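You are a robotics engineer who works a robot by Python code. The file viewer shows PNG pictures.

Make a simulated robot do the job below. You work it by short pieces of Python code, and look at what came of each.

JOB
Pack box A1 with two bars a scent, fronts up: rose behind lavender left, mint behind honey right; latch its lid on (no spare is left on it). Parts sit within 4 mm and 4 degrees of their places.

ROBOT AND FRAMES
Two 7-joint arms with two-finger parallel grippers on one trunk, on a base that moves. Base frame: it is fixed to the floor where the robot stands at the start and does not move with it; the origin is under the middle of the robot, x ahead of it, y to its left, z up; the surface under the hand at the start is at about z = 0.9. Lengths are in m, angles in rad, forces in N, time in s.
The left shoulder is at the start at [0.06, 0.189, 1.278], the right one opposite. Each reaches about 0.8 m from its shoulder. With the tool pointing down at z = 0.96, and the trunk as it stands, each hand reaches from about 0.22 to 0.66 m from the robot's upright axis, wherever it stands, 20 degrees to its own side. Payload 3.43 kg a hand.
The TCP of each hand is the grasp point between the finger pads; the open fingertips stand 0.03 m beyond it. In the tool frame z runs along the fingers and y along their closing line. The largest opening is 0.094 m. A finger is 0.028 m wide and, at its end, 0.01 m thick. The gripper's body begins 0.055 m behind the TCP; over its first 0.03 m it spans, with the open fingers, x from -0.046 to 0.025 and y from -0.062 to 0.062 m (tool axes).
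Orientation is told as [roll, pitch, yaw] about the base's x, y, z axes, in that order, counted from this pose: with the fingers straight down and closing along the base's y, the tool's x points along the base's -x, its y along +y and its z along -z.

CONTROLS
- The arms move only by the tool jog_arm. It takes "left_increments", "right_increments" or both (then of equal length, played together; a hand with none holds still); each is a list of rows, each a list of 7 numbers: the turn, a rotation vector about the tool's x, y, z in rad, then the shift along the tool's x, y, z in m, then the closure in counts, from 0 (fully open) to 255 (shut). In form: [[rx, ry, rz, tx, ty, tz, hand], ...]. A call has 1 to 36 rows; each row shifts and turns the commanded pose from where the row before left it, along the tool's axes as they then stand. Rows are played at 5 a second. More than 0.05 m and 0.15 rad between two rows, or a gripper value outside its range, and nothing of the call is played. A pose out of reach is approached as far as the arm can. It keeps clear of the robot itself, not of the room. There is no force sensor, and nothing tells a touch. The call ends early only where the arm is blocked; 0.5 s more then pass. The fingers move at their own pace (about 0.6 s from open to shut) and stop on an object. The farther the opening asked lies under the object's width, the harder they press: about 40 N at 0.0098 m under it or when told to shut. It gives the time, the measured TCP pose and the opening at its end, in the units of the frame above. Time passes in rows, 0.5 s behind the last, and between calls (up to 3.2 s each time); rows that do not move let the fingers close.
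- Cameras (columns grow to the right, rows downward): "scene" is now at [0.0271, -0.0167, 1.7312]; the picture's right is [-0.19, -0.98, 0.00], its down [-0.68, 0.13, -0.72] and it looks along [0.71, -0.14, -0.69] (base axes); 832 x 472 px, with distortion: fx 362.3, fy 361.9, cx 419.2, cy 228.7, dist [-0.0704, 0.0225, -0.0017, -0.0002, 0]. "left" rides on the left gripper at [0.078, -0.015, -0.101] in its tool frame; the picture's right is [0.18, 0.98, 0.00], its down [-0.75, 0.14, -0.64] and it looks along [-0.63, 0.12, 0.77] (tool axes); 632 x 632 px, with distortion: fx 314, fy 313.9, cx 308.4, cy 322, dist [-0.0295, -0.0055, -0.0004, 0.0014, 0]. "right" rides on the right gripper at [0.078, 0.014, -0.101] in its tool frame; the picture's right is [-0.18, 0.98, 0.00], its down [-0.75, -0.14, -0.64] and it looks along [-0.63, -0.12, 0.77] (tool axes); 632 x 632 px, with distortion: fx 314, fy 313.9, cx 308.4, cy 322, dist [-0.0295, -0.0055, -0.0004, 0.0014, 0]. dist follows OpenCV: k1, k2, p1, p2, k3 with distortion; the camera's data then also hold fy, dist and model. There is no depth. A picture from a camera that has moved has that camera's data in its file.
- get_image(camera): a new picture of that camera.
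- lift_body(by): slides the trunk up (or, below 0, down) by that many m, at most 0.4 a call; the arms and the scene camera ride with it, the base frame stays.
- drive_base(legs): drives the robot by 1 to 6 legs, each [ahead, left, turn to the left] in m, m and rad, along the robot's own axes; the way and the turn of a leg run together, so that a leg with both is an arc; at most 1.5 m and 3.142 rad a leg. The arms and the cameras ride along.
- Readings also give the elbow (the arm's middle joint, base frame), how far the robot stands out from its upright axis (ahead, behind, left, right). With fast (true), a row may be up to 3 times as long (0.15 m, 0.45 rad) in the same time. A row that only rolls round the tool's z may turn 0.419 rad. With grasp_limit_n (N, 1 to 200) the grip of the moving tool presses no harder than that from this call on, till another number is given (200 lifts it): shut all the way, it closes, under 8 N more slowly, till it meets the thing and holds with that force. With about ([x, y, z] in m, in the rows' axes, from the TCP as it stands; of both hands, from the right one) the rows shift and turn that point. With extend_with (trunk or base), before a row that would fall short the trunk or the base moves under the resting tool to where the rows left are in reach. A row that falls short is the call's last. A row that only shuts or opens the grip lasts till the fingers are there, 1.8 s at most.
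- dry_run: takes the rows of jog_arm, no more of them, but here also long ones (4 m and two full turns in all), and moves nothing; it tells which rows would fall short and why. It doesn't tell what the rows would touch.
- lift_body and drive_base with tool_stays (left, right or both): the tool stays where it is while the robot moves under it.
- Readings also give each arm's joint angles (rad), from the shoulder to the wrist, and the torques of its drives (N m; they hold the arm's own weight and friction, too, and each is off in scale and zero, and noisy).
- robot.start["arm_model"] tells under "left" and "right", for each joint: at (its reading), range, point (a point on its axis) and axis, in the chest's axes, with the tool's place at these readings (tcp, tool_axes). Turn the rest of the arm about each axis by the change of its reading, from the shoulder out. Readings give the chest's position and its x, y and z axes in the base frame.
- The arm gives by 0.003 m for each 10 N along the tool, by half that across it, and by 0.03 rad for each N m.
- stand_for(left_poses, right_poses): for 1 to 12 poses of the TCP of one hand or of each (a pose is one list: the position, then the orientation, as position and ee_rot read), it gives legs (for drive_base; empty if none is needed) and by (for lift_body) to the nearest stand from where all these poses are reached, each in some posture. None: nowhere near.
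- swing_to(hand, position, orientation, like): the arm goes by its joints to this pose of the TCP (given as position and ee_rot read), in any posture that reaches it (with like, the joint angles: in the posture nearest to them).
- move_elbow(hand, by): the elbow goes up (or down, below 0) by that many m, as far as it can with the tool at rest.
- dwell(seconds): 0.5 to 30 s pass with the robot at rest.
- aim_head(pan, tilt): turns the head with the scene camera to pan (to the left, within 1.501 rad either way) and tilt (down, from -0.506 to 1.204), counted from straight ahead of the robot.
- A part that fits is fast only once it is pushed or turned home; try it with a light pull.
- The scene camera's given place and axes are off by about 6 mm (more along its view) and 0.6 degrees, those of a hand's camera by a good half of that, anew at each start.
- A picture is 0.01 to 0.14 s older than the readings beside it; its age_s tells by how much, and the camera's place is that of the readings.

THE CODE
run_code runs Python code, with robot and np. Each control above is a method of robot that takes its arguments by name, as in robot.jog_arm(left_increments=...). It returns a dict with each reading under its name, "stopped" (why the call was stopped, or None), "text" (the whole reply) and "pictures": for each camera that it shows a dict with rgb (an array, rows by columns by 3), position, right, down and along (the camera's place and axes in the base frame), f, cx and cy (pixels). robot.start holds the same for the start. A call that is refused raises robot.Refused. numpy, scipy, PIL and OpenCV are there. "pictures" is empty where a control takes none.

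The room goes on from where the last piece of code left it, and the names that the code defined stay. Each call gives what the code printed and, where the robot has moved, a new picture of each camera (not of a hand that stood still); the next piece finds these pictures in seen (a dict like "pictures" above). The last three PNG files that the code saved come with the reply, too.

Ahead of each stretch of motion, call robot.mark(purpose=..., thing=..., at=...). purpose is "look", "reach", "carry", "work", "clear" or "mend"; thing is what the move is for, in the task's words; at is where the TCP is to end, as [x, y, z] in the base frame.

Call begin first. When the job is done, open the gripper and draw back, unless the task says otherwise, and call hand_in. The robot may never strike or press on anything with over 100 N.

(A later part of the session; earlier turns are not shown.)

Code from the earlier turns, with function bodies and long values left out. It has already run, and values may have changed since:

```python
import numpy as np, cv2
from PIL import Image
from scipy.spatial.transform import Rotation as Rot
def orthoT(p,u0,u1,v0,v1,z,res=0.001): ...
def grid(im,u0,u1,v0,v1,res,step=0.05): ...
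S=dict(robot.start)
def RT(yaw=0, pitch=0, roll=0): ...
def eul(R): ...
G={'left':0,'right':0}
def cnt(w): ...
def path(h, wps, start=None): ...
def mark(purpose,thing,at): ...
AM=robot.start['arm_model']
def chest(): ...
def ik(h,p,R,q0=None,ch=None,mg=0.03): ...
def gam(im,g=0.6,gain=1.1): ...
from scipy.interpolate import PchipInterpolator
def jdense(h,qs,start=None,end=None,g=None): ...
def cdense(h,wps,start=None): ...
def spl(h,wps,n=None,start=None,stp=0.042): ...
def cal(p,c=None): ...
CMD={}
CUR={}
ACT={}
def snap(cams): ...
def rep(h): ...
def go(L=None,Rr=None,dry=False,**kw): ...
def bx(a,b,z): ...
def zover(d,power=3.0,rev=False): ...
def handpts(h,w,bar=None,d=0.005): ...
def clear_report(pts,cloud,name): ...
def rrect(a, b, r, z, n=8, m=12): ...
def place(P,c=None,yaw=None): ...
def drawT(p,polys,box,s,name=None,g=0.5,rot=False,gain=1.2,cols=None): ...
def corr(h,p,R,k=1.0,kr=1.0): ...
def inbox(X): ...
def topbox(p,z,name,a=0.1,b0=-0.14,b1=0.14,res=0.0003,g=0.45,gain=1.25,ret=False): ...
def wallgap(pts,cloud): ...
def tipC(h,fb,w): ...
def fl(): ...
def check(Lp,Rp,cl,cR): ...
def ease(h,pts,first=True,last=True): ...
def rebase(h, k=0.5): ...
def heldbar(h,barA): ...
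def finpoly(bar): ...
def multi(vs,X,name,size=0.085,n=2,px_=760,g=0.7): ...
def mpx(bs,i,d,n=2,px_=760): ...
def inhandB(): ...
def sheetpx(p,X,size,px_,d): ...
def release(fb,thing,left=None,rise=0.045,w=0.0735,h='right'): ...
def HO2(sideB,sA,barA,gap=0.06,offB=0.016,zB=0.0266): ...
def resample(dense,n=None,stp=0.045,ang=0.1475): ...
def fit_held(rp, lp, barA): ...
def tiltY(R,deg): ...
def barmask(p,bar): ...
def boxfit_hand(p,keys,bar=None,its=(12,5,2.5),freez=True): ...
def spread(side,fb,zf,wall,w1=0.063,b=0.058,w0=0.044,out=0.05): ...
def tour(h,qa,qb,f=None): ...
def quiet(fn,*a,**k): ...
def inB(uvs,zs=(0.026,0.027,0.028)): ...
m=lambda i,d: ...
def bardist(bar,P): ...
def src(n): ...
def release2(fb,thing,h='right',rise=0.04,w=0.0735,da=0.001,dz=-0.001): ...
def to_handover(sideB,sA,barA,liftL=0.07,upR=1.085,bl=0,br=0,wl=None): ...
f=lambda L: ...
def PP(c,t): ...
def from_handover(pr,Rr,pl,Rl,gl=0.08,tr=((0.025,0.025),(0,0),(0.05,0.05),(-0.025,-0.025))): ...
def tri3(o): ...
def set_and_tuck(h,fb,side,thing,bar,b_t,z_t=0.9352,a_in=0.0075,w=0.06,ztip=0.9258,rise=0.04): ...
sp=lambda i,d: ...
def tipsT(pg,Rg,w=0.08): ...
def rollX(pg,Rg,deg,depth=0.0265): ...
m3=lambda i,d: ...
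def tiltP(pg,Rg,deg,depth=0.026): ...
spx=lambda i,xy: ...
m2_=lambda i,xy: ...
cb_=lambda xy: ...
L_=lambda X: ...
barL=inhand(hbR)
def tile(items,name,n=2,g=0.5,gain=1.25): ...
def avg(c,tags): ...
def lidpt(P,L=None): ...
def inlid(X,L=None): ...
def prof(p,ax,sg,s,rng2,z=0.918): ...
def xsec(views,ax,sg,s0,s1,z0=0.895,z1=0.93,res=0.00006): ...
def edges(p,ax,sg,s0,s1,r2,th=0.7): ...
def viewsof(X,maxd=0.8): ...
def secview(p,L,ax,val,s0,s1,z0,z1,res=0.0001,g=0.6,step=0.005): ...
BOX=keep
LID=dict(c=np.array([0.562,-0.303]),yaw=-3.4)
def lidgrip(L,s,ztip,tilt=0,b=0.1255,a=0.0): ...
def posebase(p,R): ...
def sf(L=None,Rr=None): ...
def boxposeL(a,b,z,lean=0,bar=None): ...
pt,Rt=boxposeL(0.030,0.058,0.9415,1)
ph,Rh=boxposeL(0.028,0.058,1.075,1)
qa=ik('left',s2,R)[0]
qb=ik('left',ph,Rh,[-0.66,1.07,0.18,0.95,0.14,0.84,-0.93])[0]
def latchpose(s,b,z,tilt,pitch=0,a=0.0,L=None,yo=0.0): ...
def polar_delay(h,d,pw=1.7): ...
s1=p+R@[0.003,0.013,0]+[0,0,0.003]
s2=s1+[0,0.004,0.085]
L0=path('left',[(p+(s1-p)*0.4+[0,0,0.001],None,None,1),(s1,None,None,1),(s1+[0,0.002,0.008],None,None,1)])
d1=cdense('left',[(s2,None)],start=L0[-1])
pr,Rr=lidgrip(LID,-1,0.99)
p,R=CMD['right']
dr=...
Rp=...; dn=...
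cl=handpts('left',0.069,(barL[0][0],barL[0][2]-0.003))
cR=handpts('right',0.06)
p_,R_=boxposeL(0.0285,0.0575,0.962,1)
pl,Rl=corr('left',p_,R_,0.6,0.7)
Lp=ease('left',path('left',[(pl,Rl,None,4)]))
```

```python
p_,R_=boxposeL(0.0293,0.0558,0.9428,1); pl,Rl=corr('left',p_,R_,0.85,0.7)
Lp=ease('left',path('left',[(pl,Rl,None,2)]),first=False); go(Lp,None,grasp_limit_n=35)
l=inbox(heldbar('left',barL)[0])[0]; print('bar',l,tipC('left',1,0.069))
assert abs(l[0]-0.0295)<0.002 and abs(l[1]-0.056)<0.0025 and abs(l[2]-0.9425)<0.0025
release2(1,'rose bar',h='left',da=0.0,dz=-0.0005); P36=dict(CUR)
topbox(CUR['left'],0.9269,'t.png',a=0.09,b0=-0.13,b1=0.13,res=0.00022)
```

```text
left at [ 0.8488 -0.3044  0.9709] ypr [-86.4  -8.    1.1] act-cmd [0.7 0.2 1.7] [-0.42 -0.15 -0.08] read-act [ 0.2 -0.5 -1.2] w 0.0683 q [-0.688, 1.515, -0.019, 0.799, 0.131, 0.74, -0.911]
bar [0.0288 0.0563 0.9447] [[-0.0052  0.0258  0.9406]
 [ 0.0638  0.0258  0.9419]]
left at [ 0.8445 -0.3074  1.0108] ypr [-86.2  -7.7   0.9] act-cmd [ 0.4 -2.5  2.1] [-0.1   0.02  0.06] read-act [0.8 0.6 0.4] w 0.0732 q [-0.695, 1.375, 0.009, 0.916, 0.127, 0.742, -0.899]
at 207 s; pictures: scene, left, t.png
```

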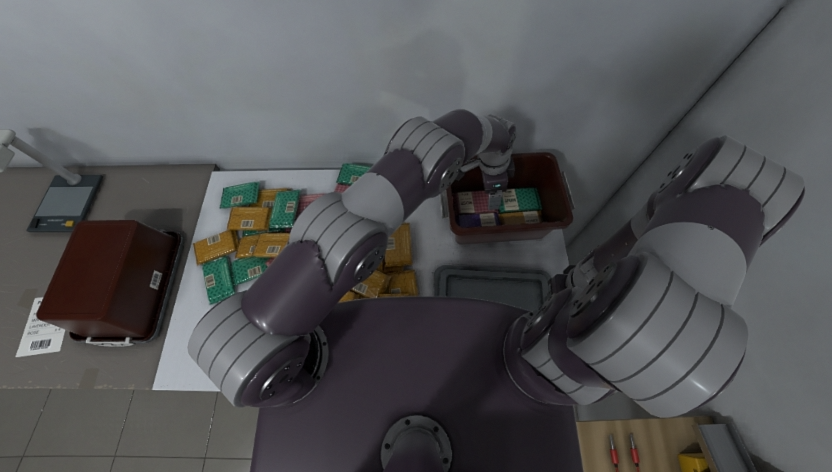

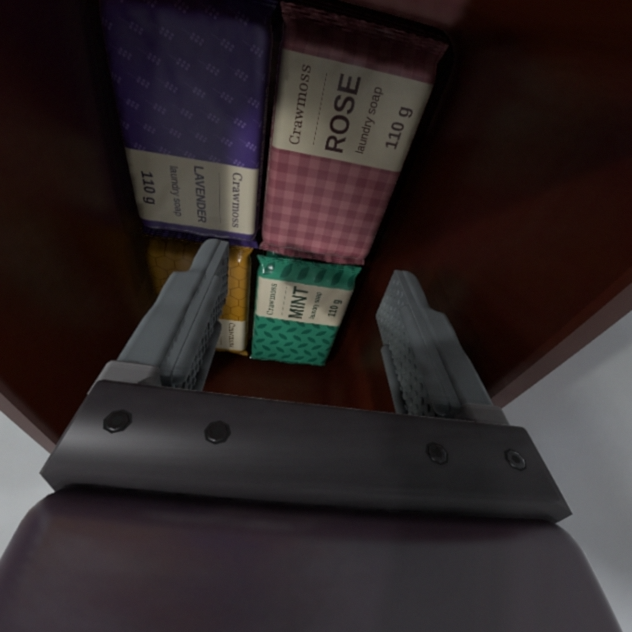

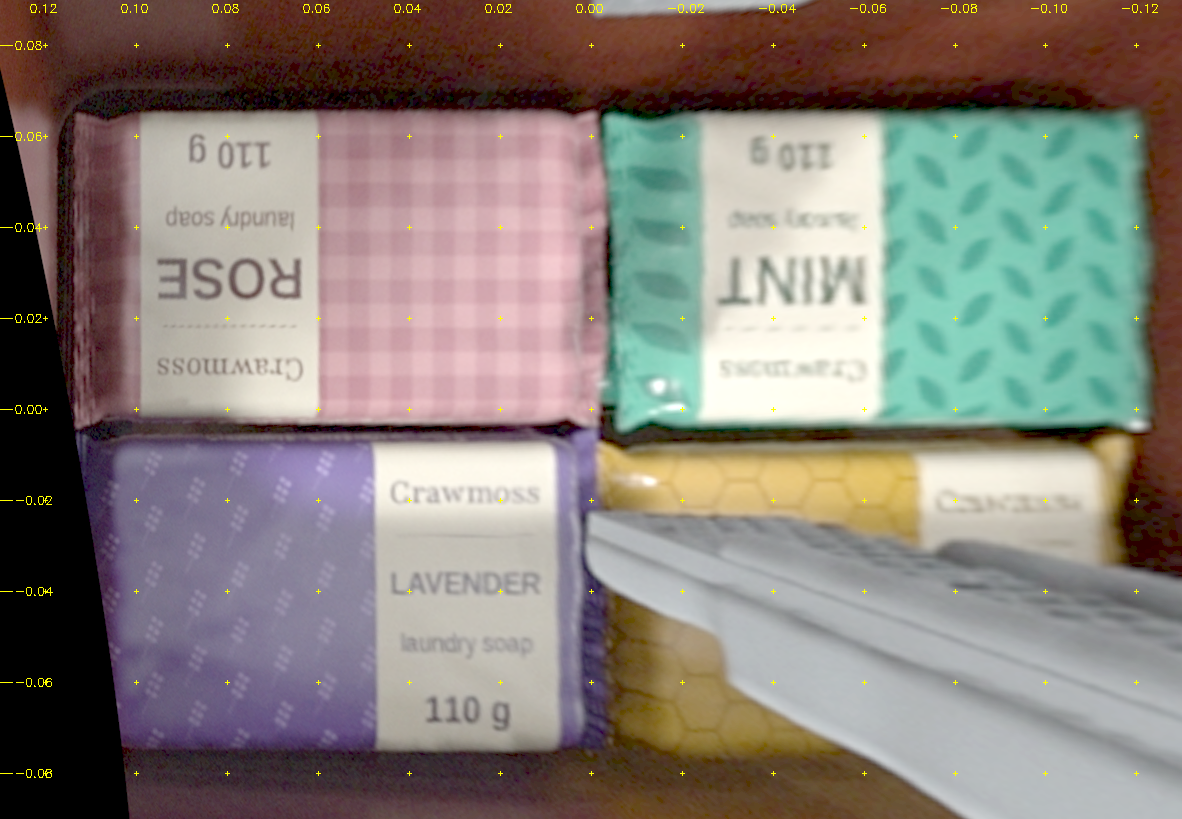

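```python
def dragpose(a,b,z,tilt,lean=0.2):
    R=Rot.from_euler('z',BOX['yaw'],degrees=True).as_matrix()@Rot.from_euler('y',-lean,degrees=True).as_matrix()@tiltY(RT(-90),-tilt)
    return bx(a,b,z)-R@[0.013,0,0.03],R
hp=handpts('left',0.0735)
for b,t in((0.056,8),(-0.058,20),(-0.058,25),(-0.058,30),(-0.05,25)):
    p,R=dragpose(-0.005,b,0.9335,t); q,e,a=ik('left',p,R,S['left_joint angles']); l=inbox(hp@R.T+p)
    print(b,t,np.round(-R[:,2],2),np.round(q,2),round(e,4),round(a,1),wallgap([(p,R,0)],hp),l[:,2].min().round(4))
```

```text
0.056 8 [-0.01  0.14  0.99] [-0.7   1.36  0.1   1.02  0.18  0.57 -0.95] 0.0 0.0 [-32.1] 0.9332
-0.058 20 [-0.03  0.34  0.94] [-0.79  1.71 -0.11  0.55  0.34  0.74 -0.94] 0.0 0.0 [27.5] 0.933
-0.058 25 [-0.03  0.42  0.91] [-0.76  1.59  0.01  0.68  0.53  0.6  -1.14] 0.0 0.0 [27.3] 0.9329
-0.058 30 [-0.04  0.5   0.87] [-0.74  1.48  0.18  0.68  0.75  0.53 -1.37] 0.0 0.0 [27.2] 0.9328
-0.05 25 [-0.03  0.42  0.91] [-0.75  1.54  0.05  0.73  0.56  0.57 -1.19] 0.0 0.0 [27.3] 0.9329
at 207 s; pictures: none, as the robot has not moved
```

```python
rebase('left')
p_,R_=dragpose(-0.005,0.055,0.9415,5); pl,Rl=corr('left',p_,R_,0.5,0.7)
Lp=ease('left',path('left',[(pl,Rl,None,2)]),first=False); assert go(Lp,None,dry=True)
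mark('work','rose and lavender bars',dragpose(0.0,0.055,0.9335,5)[0]); go(Lp,None); P37=dict(CUR)
def edgeC(h='left'):
    p,R=ACT[h]; P=inbox(np.array([p+R@[0.013,s*0.0417,0.03] for s in(1,-1)])); return P[np.argsort(P[:,0])]
print(edgeC())
topbox(CUR['left'],0.9269,'t.png',a=0.09,b0=-0.13,b1=0.13,res=0.00022)
```

```text
3 every row is in reach
left at [ 0.8149 -0.2907  0.9723] ypr [-86.2  -5.1   0.5] act-cmd [0.9 0.7 0.3] [-0.12 -0.34  0.07] read-act [ 0.2 -1.2  0.4] w 0.0732 q [-0.719, 1.363, 0.075, 1.002, 0.098, 0.634, -0.862]
[[-0.0456  0.0562  0.9409]
 [ 0.0378  0.0562  0.9417]]
at 208 s; pictures: scene, left, t.png
```

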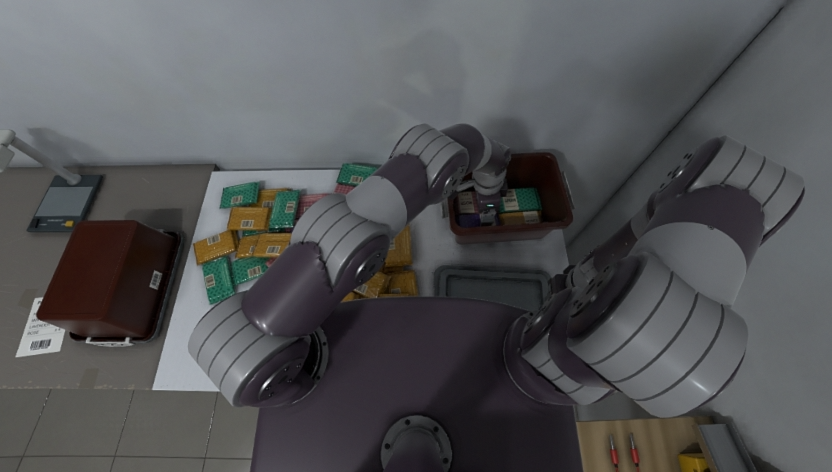

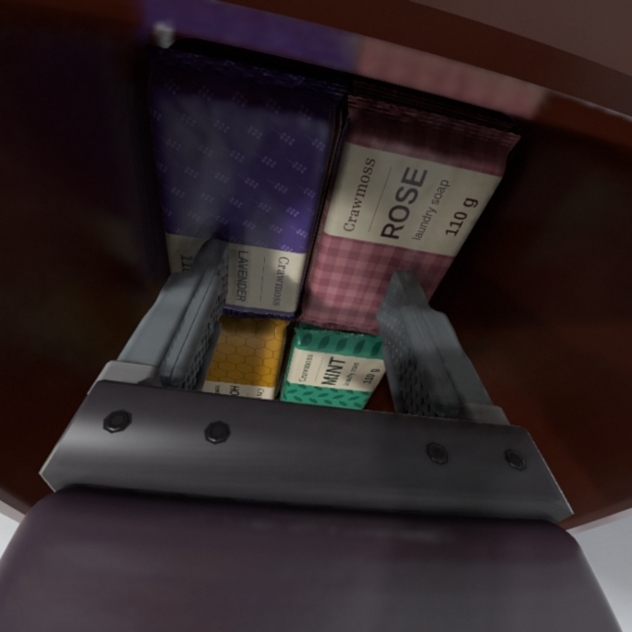

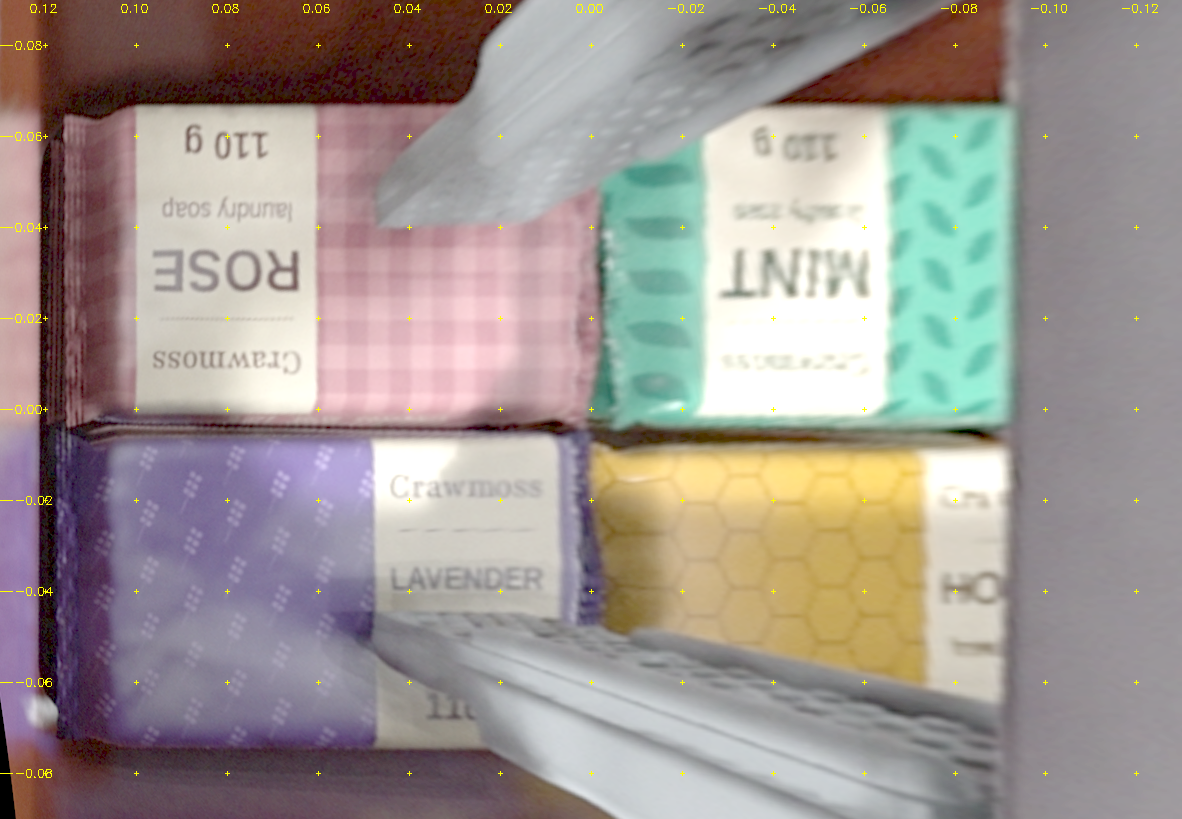

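```python
def dragrows(da,press=0.0024,lift=0.012,dlean=0.0):
    e=edgeC(); p,R=CMD['left']; D=lambda a,b,z:bx(a,b,z)-bx(0,0,0); dz=0.9347-press-e[:,2].mean()
    ax=D(0,1,0); Rn=Rot.from_rotvec(ax*np.radians(dlean)).as_matrix()@R; p=p+R[:,2]*0.03-Rn[:,2]*0.03; g=G['left']
    return [(p+D(0,0,dz*0.7),Rn,g),(p+D(0,0,dz),Rn,g),(p+D(0,0,dz),Rn,g),(p+D(da/2,0,dz),Rn,g),(p+D(da,0,dz),Rn,g),(p+D(da,0,dz),Rn,g),(p+D(da,0,dz+lift*0.5),Rn,g)]
Lp=dragrows(0.0053,dlean=0.3); print(eul(Lp[0][1]))
p_,R_=dragpose(-0.005,-0.057,0.943,25); pl,Rl=corr('left',p_,R_,0.5,0.7)
Lp=Lp+ease('left',spl('left',[(Lp[-1][0]+[0,-0.02,0.012],None),(pl,Rl)],start=Lp[-1]),first=False)
print(np.round([inbox(hp@x[1].T+x[0])[:,2].min() for x in Lp],4),wallgap(Lp,hp)); assert go(Lp,None,dry=True)
go(Lp,None); snap(['scene']); P38=dict(CUR); print(edgeC())
topbox(CUR['left'],0.9269,'t.png',a=0.09,b0=-0.13,b1=0.13,res=0.00022)
```

```text
[-86.162   -4.9672  -0.0917]
[0.9345 0.9318 0.9318 0.9318 0.9318 0.9318 0.9378 0.9492 0.9471 0.9439 0.9424] [28.  27.7 27.7 30.4 32.4 32.4 33.  32.6 29.  28.7 27.9]
11 every row is in reach
left at [ 0.8227 -0.3935  0.9745] ypr [-86.2 -24.8   0.2] act-cmd [ 2.3 -0.6 -1. ] [ 0.12 -0.17  0.06] read-act [ 0.4 -1.4  1.6] w 0.0732 q [-0.761, 1.548, 0.017, 0.714, 0.525, 0.597, -1.141]
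[[-0.045  -0.058   0.9418]
 [ 0.0384 -0.058   0.942 ]]
at 210 s; pictures: scene, left, t.png
```

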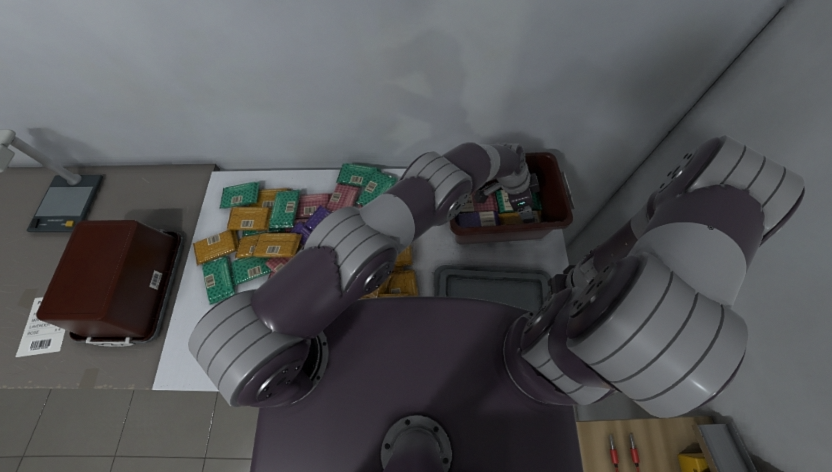

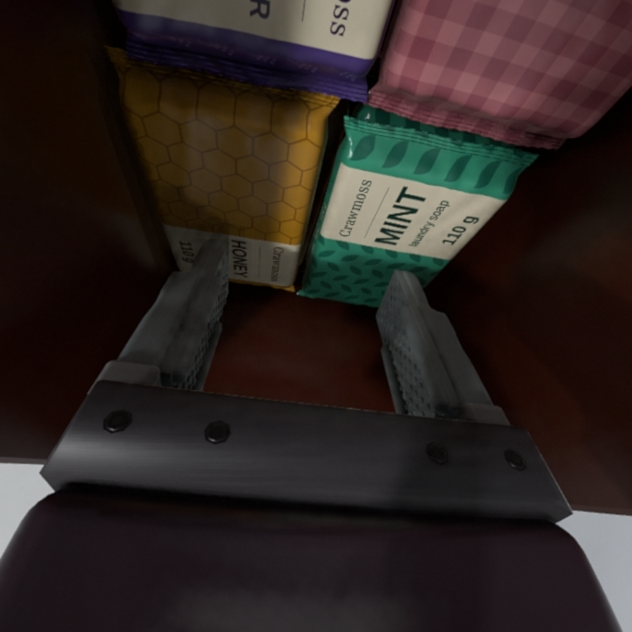

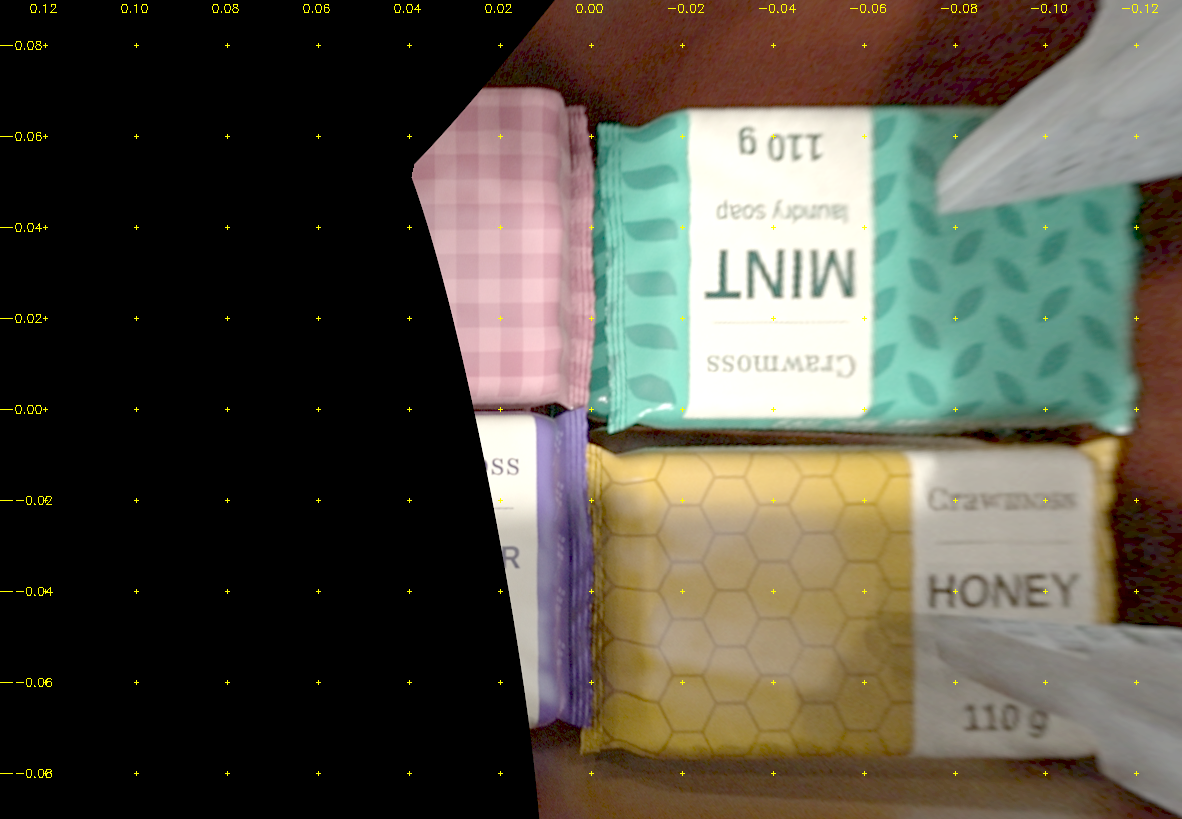

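```python
Lp=dragrows(0.0058); p_,R_=dragpose(0.0,0.0,1.0,15); pl,Rl=corr('left',p_,R_,0.5,0.7)
Lp=Lp+spl('left',[(Lp[-1][0]+[0,0.004,0.015],None),(pl,Rl)],start=Lp[-1])
print(np.round([inbox(hp@x[1].T+x[0])[:,2].min() for x in Lp],4),wallgap(Lp,hp)); assert go(Lp,None,dry=True)
mark('work','mint and honey bars',Lp[4][0]); go(Lp,None); snap(['scene']); P39=dict(CUR)
nb=boxfit_hand(CUR['left'],['oF','oB','oR'])
topbox(CUR['left'],0.9269,'t.png',a=0.09,b0=-0.13,b1=0.13,res=0.00022)
drawT(CUR['left'],fl()[2:],(0,0,632,480),2.2,'c.png',g=0.5)
```

```text
[0.9357 0.9328 0.9328 0.9328 0.9328 0.9328 0.9388 0.976  1.0002] [27.2 26.8 26.8 29.7 32.2 32.2 32.9 36.8 38.8]
9 every row is in reach
left at [ 0.8228 -0.3381  1.0323] ypr [-86.  -15.7   0.1] act-cmd [ 1.5  2.6 -0.5] [-0.59 -0.07  0.24] read-act [ 0.8 -2.   1.4] w 0.0732 q [-0.728, 1.251, 0.091, 1.0, 0.323, 0.625, -1.019]
[('oF', 16, 0.0, 0.0), ('oB', 15, 0.1, 0.1)] [ 0.8221 -0.3362] 3.56 dz 0.3
at 213 s; pictures: scene, left, t.png, c.png
```

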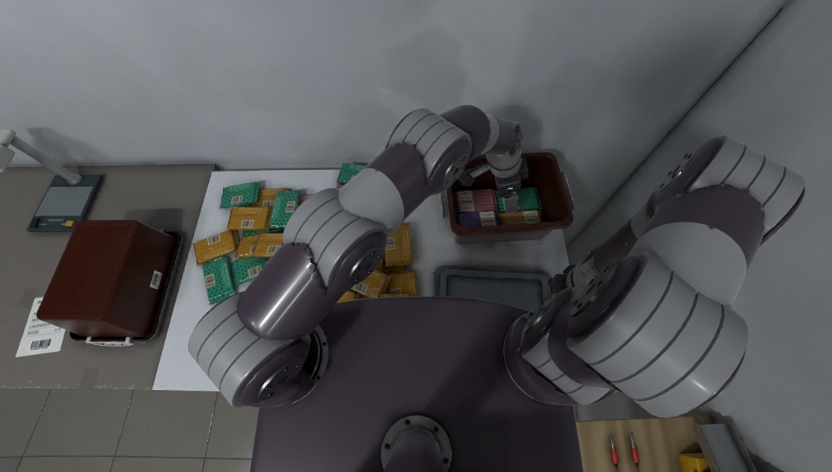

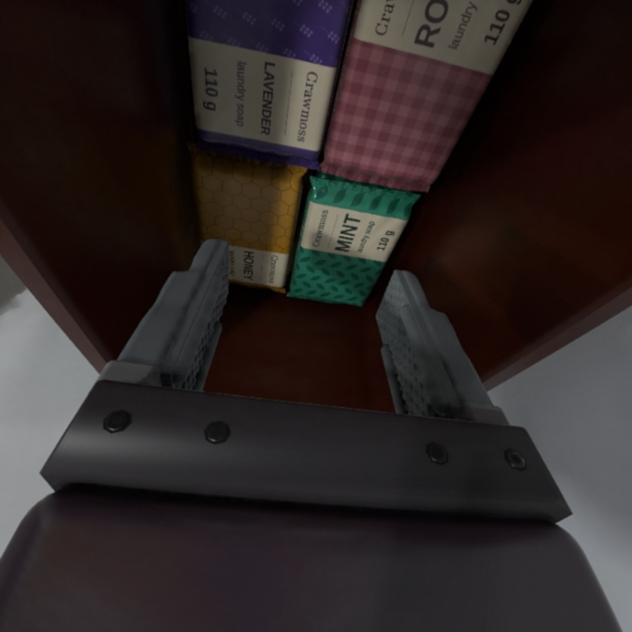

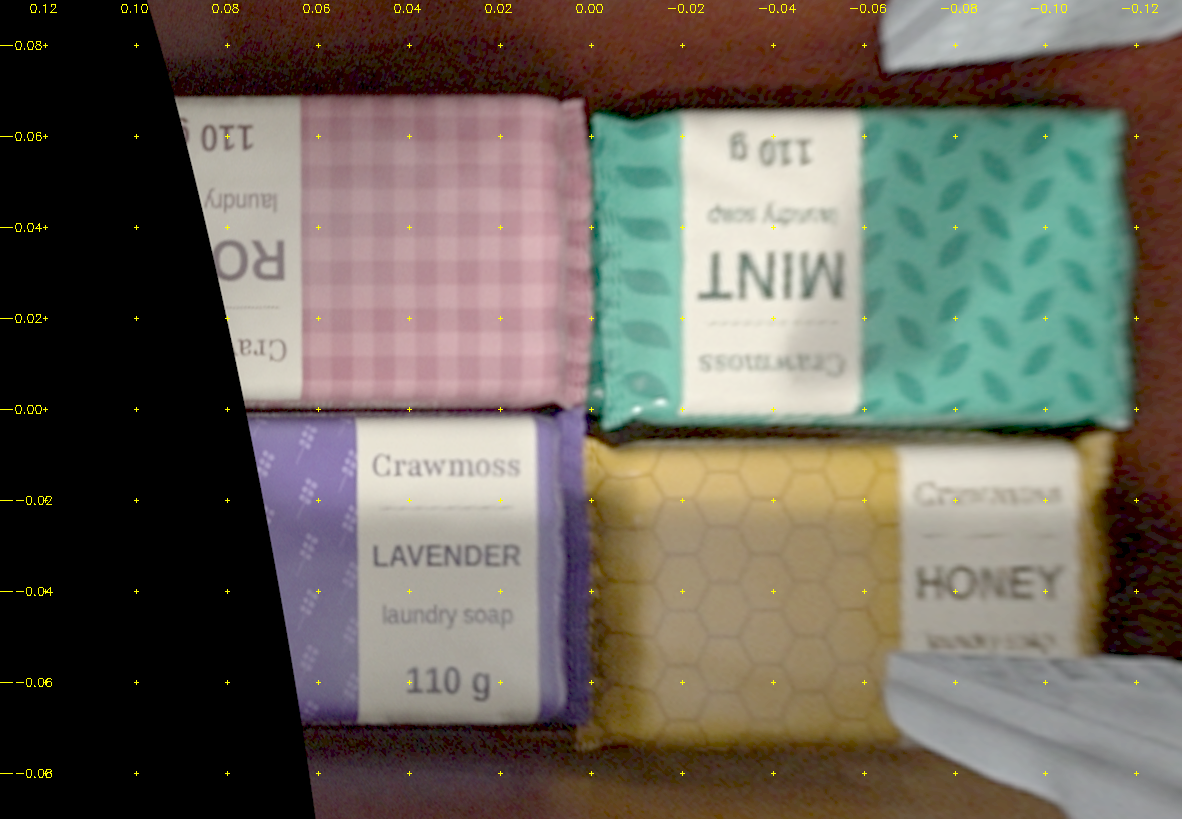

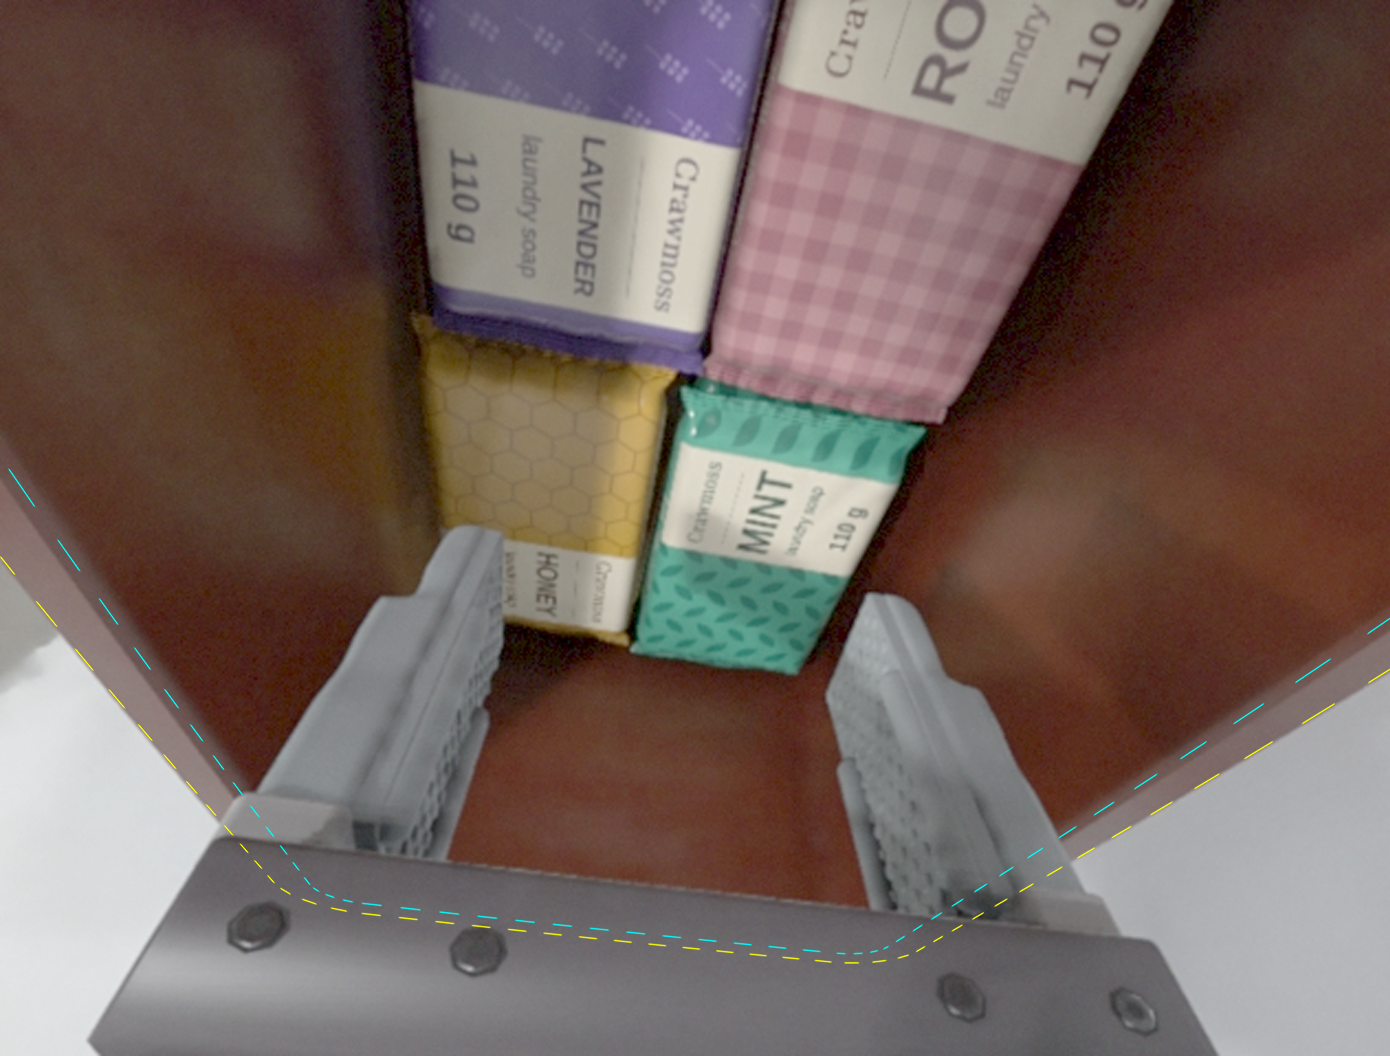

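```python
rebase('left',0.3)
p_,R_=dragpose(-0.005,-0.057,0.941,24); pl,Rl=corr('left',p_,R_,0.5,0.7)
Lp=ease('left',spl('left',[(pl,Rl)]),first=False); assert go(Lp,None,dry=True)
mark('mend','mint and honey bars',p_); go(Lp,None); print(edgeC())
Lp=dragrows(0.0048,press=0.005); p_,R_=dragpose(0.0,0.0,1.0,15); pl,Rl=corr('left',p_,R_,0.5,0.7)
Lp=Lp+spl('left',[(Lp[-1][0]+[0,0.004,0.015],None),(pl,Rl)],start=Lp[-1]); assert go(Lp,None,dry=True)
go(Lp,None); snap(['scene']); P40=dict(CUR)
nb=boxfit_hand(CUR['left'],['oF','oB','oR'])
topbox(CUR['left'],0.9269,'t.png',a=0.09,b0=-0.13,b1=0.13,res=0.00022)
```

```text
3 every row is in reach
left at [ 0.8206 -0.3959  0.9731] ypr [-86.6 -23.3   0.3] act-cmd [ 0.2 -1.9 -0.8] [ 0.44 -0.05 -0.17] read-act [-1.5 -0.5  1.1] w 0.0732 q [-0.775, 1.562, 0.014, 0.682, 0.468, 0.621, -1.082]
[[-0.0472 -0.0591  0.9402]
 [ 0.0362 -0.0596  0.9406]]
10 every row is in reach
left at [ 0.8217 -0.3406  1.0347] ypr [-86.2 -15.4   0.5] act-cmd [-0.6 -0.6  2. ] [-0.08 -0.3  -0.1 ] read-act [-0.   1.  -1.5] w 0.0732 q [-0.733, 1.237, 0.11, 0.993, 0.309, 0.625, -1.007]
[('oF', 14, -0.1, 0.1), ('oB', 14, 0.1, 0.2)] [ 0.8221 -0.3362] 3.55 dz 2.1
at 216 s; pictures: scene, t.png
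```

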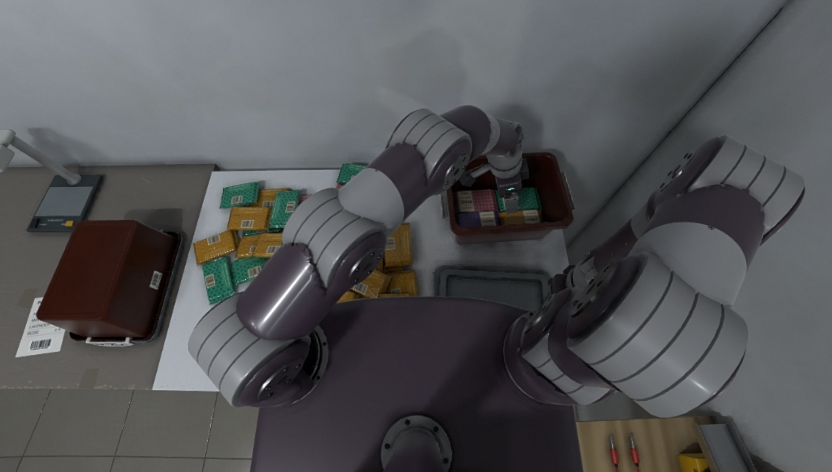

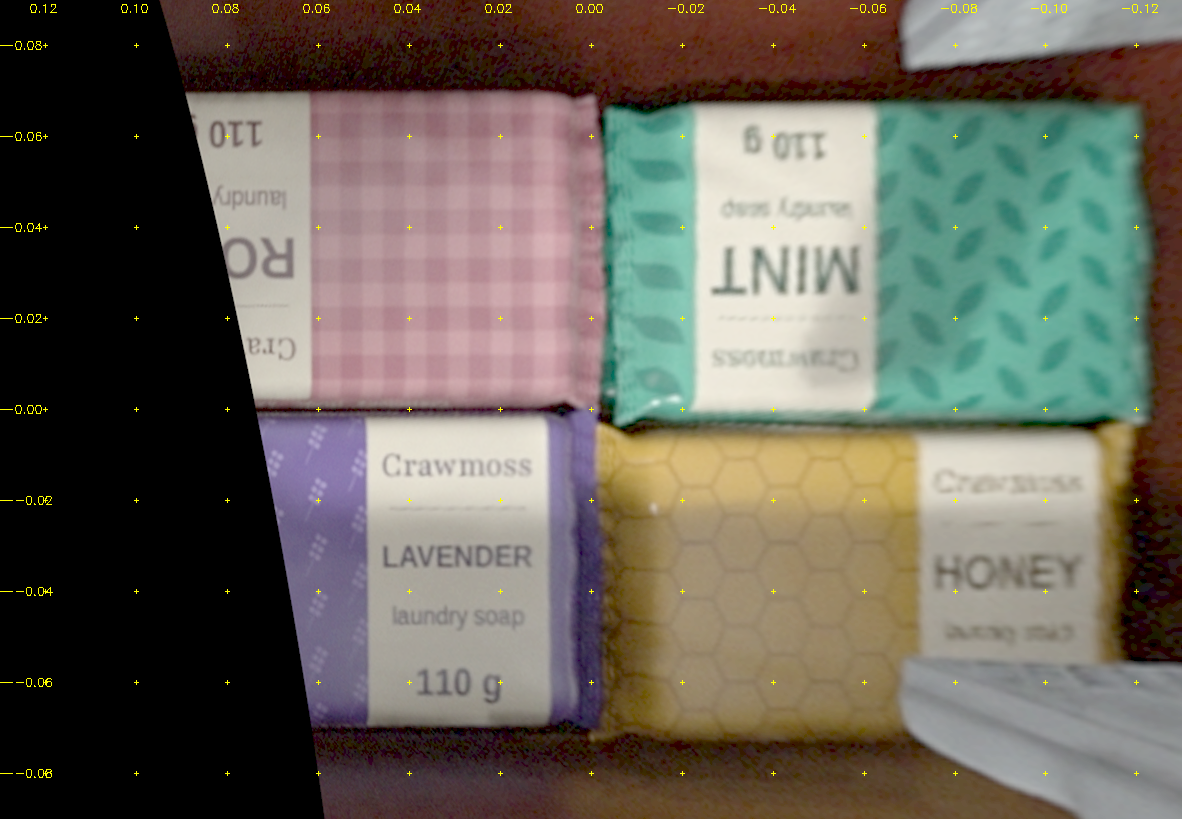

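```python
snap(['right']); rep('right')
LR=dict(i=(0.081,0.1185,0.008,0.9167),o=(0.0942,0.132,0.017,0.9167),f=(0.1073,0.1458,0.026,0.9100),s=(0.1073,0.1458,0.026,0.9007))
def lidpolys(L,dz=0,keys='iof'): return [place(rrect(*LR[k])+[0,0,dz],L['c'],L['yaw']) for k in keys]
drawT(CUR['right'],lidpolys(LID),(200,0,632,360),3.6,'c.png',g=0.45,gain=1.5)
Image.fromarray(grid(gam(orthoT(cal(CUR['right']),0.43,0.70,-0.47,-0.13,0.9167,0.0003),0.45,1.5),0.43,0.70,-0.47,-0.13,0.0003,0.02)).save('t.png')
```

```text
right at [ 0.5582 -0.4297  1.0171] ypr [-3.2 -0.1  0.3] act-cmd [ 3.7 -1.4 -2.9] [ 0.27 -0.08  0.22] read-act [-1.8 -0.1 -0.7] w 0.035 q [0.737, -0.117, 1.51, 1.74, 0.278, 0.009, -0.96]
at 216 s; pictures: c.png, t.png
```

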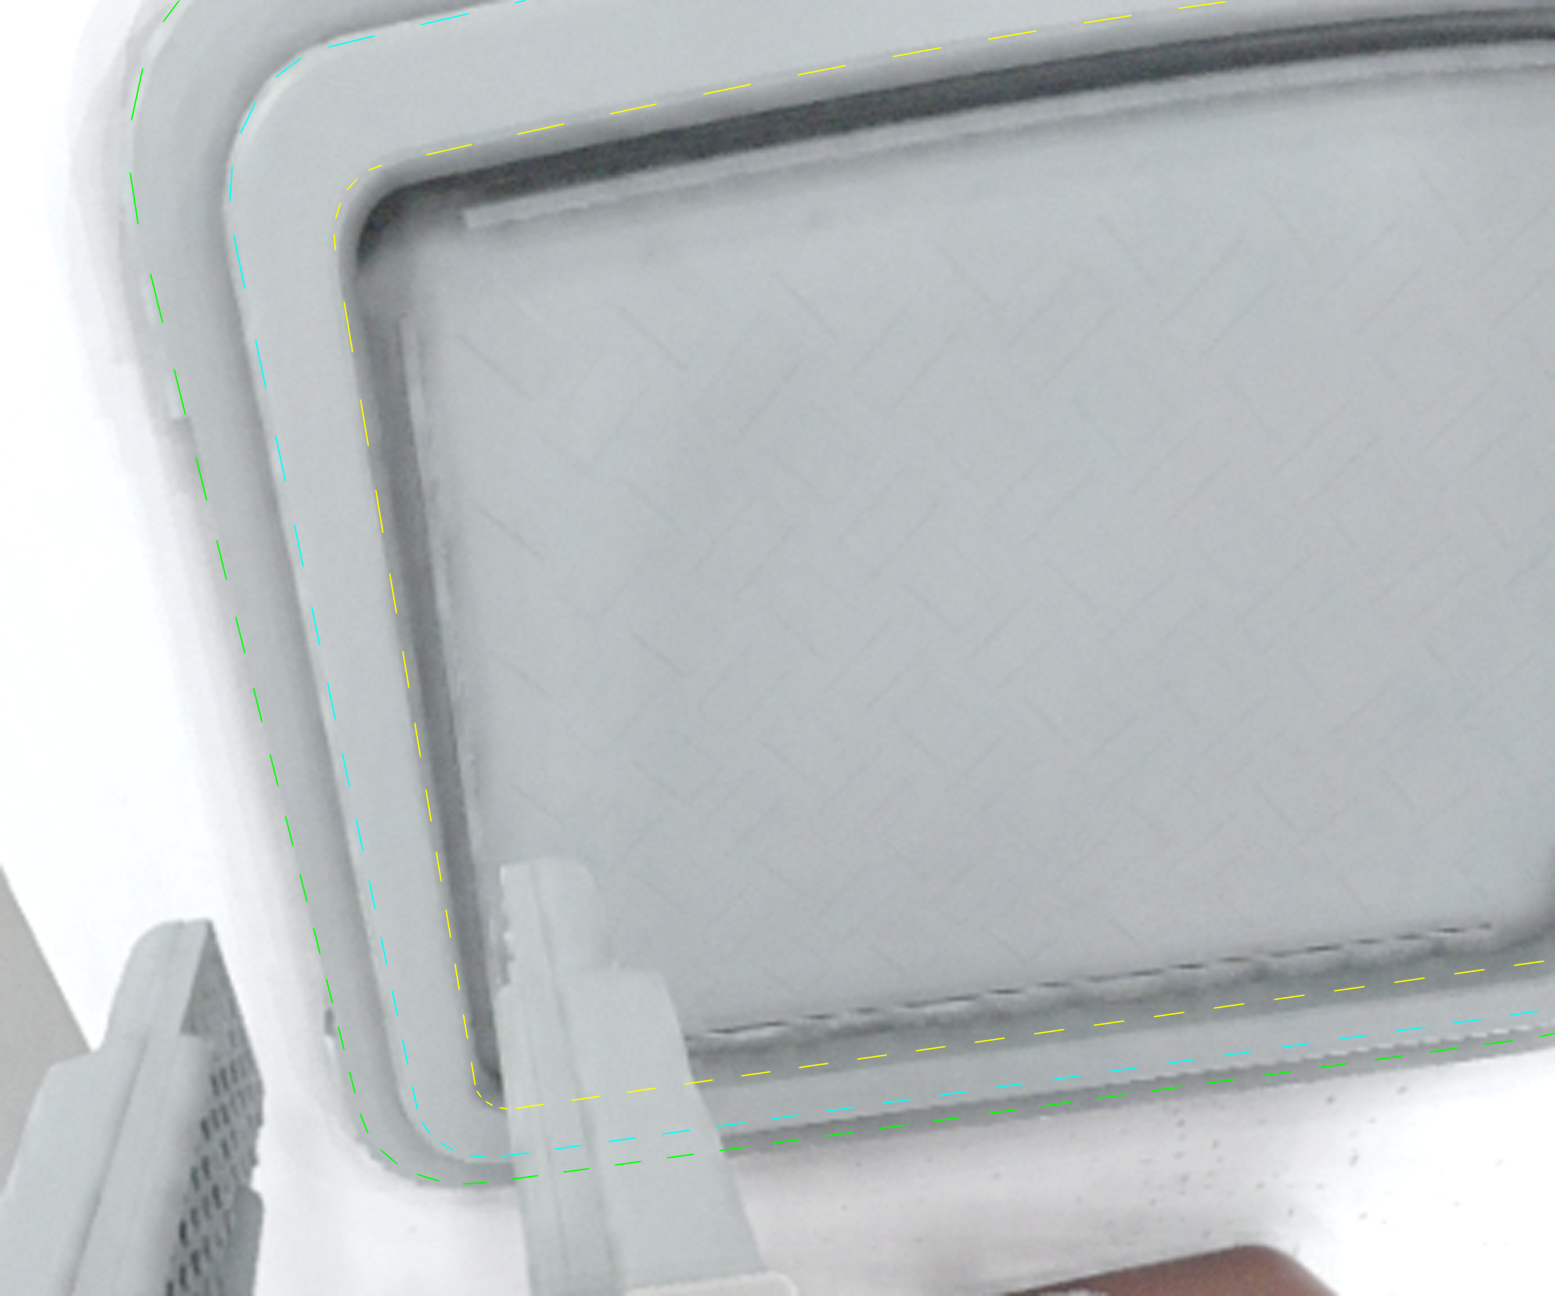

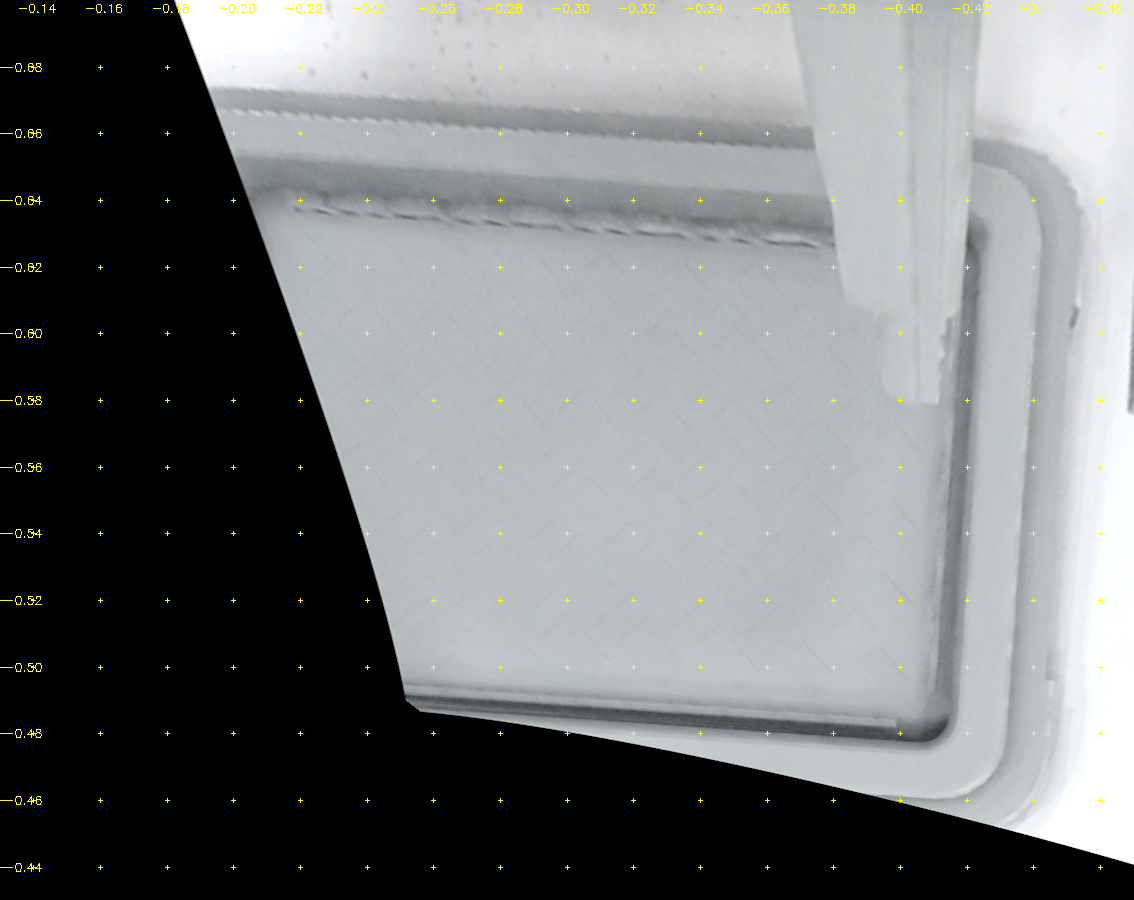

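```python
LID=dict(c=np.array([0.5632,-0.3035]),yaw=-3.3)
rebase('left');rebase('right')
def carry(L0,z0,wps,n=None):
    # lid poses (c,yaw,ztip) -> dense list
    K=np.array([[*L0['c'],L0['yaw'],z0]]+[list(w) for w in wps]); d=np.r_[0,np.cumsum(np.linalg.norm(np.diff(K[:,[0,1,3]],axis=0),axis=1)+1e-4)]
    f_=PchipInterpolator(d,K); return f_,d[-1]
def both(x): 
    L=dict(c=np.array(x[:2]),yaw=x[2]); return lidgrip(L,1,x[3]),lidgrip(L,-1,x[3])
pl,Rl=lidgrip(LID,1,0.975); p,R=CMD['left']
dl=cdense('left',[(p+[-0.005,0.012,0.06],None),(np.array([0.72,-0.245,1.105]),RT(-45,-5)),(pl+[0.035,-0.005,0.055],RT(-8),cnt(0.03)),(pl,Rl,cnt(0.03))])
Lp=ease('left',resample(dl)); pr,Rr=lidgrip(LID,-1,0.975); Rp=[CMD['right']+(G['right'],)]*(len(Lp)-3)+path('right',[(pr,Rr,cnt(0.03),3)])
print(np.round([x[0] for x in Lp],3)); clear_report(Lp,handpts('left',0.05),'L'); print(wallgap(Lp,hp))
f_,D_=carry(LID,0.9115,[(0.565,-0.304,-3,1.0),(0.60,-0.308,-2,1.06),(0.70,-0.32,0.5,1.075),(0.8221,-0.3362,3.7,1.065),(0.8221,-0.3362,3.7,1.038)])
CH=[both(f_(s)) for s in np.linspace(0,D_,14)]
g0=cnt(0.03); L2=Lp+[c[0]+(g0,) for c in CH]; R2=Rp+[c[1]+(g0,) for c in CH]
print(go(L2,R2,dry=True),len(L2))
```

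```text
[[ 0.821 -0.338  1.048]
 [ 0.82  -0.334  1.076]
 [ 0.813 -0.322  1.096]
 [ 0.8   -0.308  1.1  ]
 [ 0.781 -0.292  1.102]
 [ 0.76  -0.274  1.104]
 [ 0.737 -0.257  1.105]
 [ 0.715 -0.242  1.105]
 [ 0.692 -0.226  1.101]
 [ 0.667 -0.21   1.093]
 [ 0.641 -0.196  1.082]
 [ 0.616 -0.186  1.067]
 [ 0.591 -0.18   1.042]
 [ 0.577 -0.179  1.017]
 [ 0.57  -0.178  1.005]]
L min z [1.015 1.043 1.064 1.067 1.07  1.072 1.073 1.074 1.07  1.062 1.051 1.037 1.012 0.987 0.975] max u 0.87 v -0.371 -0.129
[  42.7 9000.  9000.  9000.  9000.  9000.  9000.  9000.  9000.  9000.  9000.  -128.4 -152.4 -167.2 -174.4]
29 left hand would fall short: row 12, 13, 14, 15, 16, 17, 18, 19, 20, 21 (row 12: the arm would meet the robot's body; short by 0.013 m and 0.052 rad; another posture of the arm reaches the last pose; with extend_with the robot looks for a place from which the rows are in reach)
False 29
at 216 s; pictures: scene
```

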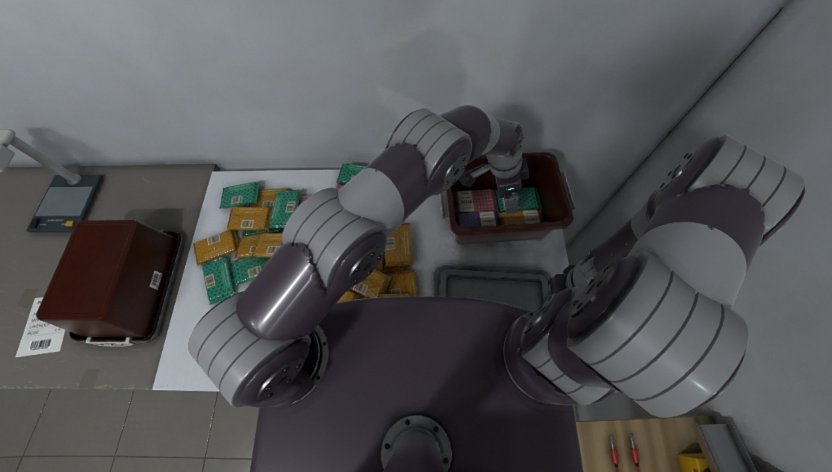

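```python
def lidgrip(L,s,ztip,tilt=0,b=0.1255,a=0.0,flip=False,pitch=0):
    R=Rot.from_euler('z',L['yaw'],degrees=True).as_matrix()@Rot.from_euler('x',-s*tilt,degrees=True).as_matrix()@Rot.from_euler('y',pitch,degrees=True).as_matrix()@RT(180 if flip else 0)
    return place(np.array([[a,s*b,ztip]]),L['c'],L['yaw'])[0]-R[:,2]*0.03,R
def trial(flip,pitch=0,aL=0.0,aR=0.0):
    pl,Rl=lidgrip(LID,1,0.975,flip=flip,pitch=pitch,a=aL); p,R=CMD['left']
    mid=lambda f:Rot.from_rotvec(Rot.from_matrix(Rl@R.T).as_rotvec()*f).as_matrix()@R
    dl=cdense('left',[(p+[-0.005,0.012,0.06],None),(np.array([0.72,-0.245,1.105]),mid(0.4)),(pl+[0.02,-0.005,0.06],mid(0.9),cnt(0.03)),(pl,Rl,cnt(0.03))])
    Lp=ease('left',resample(dl)); pr,Rr=lidgrip(LID,-1,0.975,a=aR); Rp=[CMD['right']+(G['right'],)]*(len(Lp)-3)+path('right',[(pr,Rr,cnt(0.03),3)])
    X_=[f_(s) for s in np.linspace(0,D_,14)]; Ls=[dict(c=x[:2],yaw=x[2]) for x in X_]
    L2=Lp+[lidgrip(L,1,x[3],flip=flip,pitch=pitch,a=aL)+(g0,) for L,x in zip(Ls,X_)]; R2=Rp+[lidgrip(L,-1,x[3],a=aR)+(g0,) for L,x in zip(Ls,X_)]
    print(flip,pitch,aL,len(Lp)); go(L2,R2,dry=True); return Lp,Rp
trial(True); trial(False,10); trial(False,20); trial(True,10); trial(False,0,0.04,-0.04); trial(True,0,0.04,-0.04);
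```

```text
True 0 0.0 16
30 every row is in reach
False 10 0.0 14
28 left hand would fall short: row 11, 12, 13, 14, 15, 16, 17, 18, 19 (row 11: the arm would meet the robot's body; short by 0.007 m and 0.035 rad; another posture of the arm reaches the last pose; with extend_with the robot looks for a place from which the rows are in reach)
False 20 0.0 15
29 left hand would fall short: row 26, 27, 28, 29 (row 26: joint 6 at its end (1 is at the shoulder); short by 0.021 m and 0.017 rad; no clear posture reaches the last pose from here; it does with the base 0.1 m ahead and 0.0 to the left; it does with the tool turned by [-0.244, 0.052, 0.087] rad about the base axes; with extend_with the robot looks for a place from which the rows are in reach)
True 10 0.0 16
30 every row is in reach
False 0 0.04 14
28 left hand would fall short: row 12, 13, 14, 15, 16, 17, 18, 19 (row 12: the arm would meet the robot's body; short by 0.013 m and 0.052 rad; another posture of the arm reaches the last pose; with extend_with the robot looks for a place from which the rows are in reach)
True 0 0.04 16
30 every row is in reach
at 216 s; pictures: scene
```

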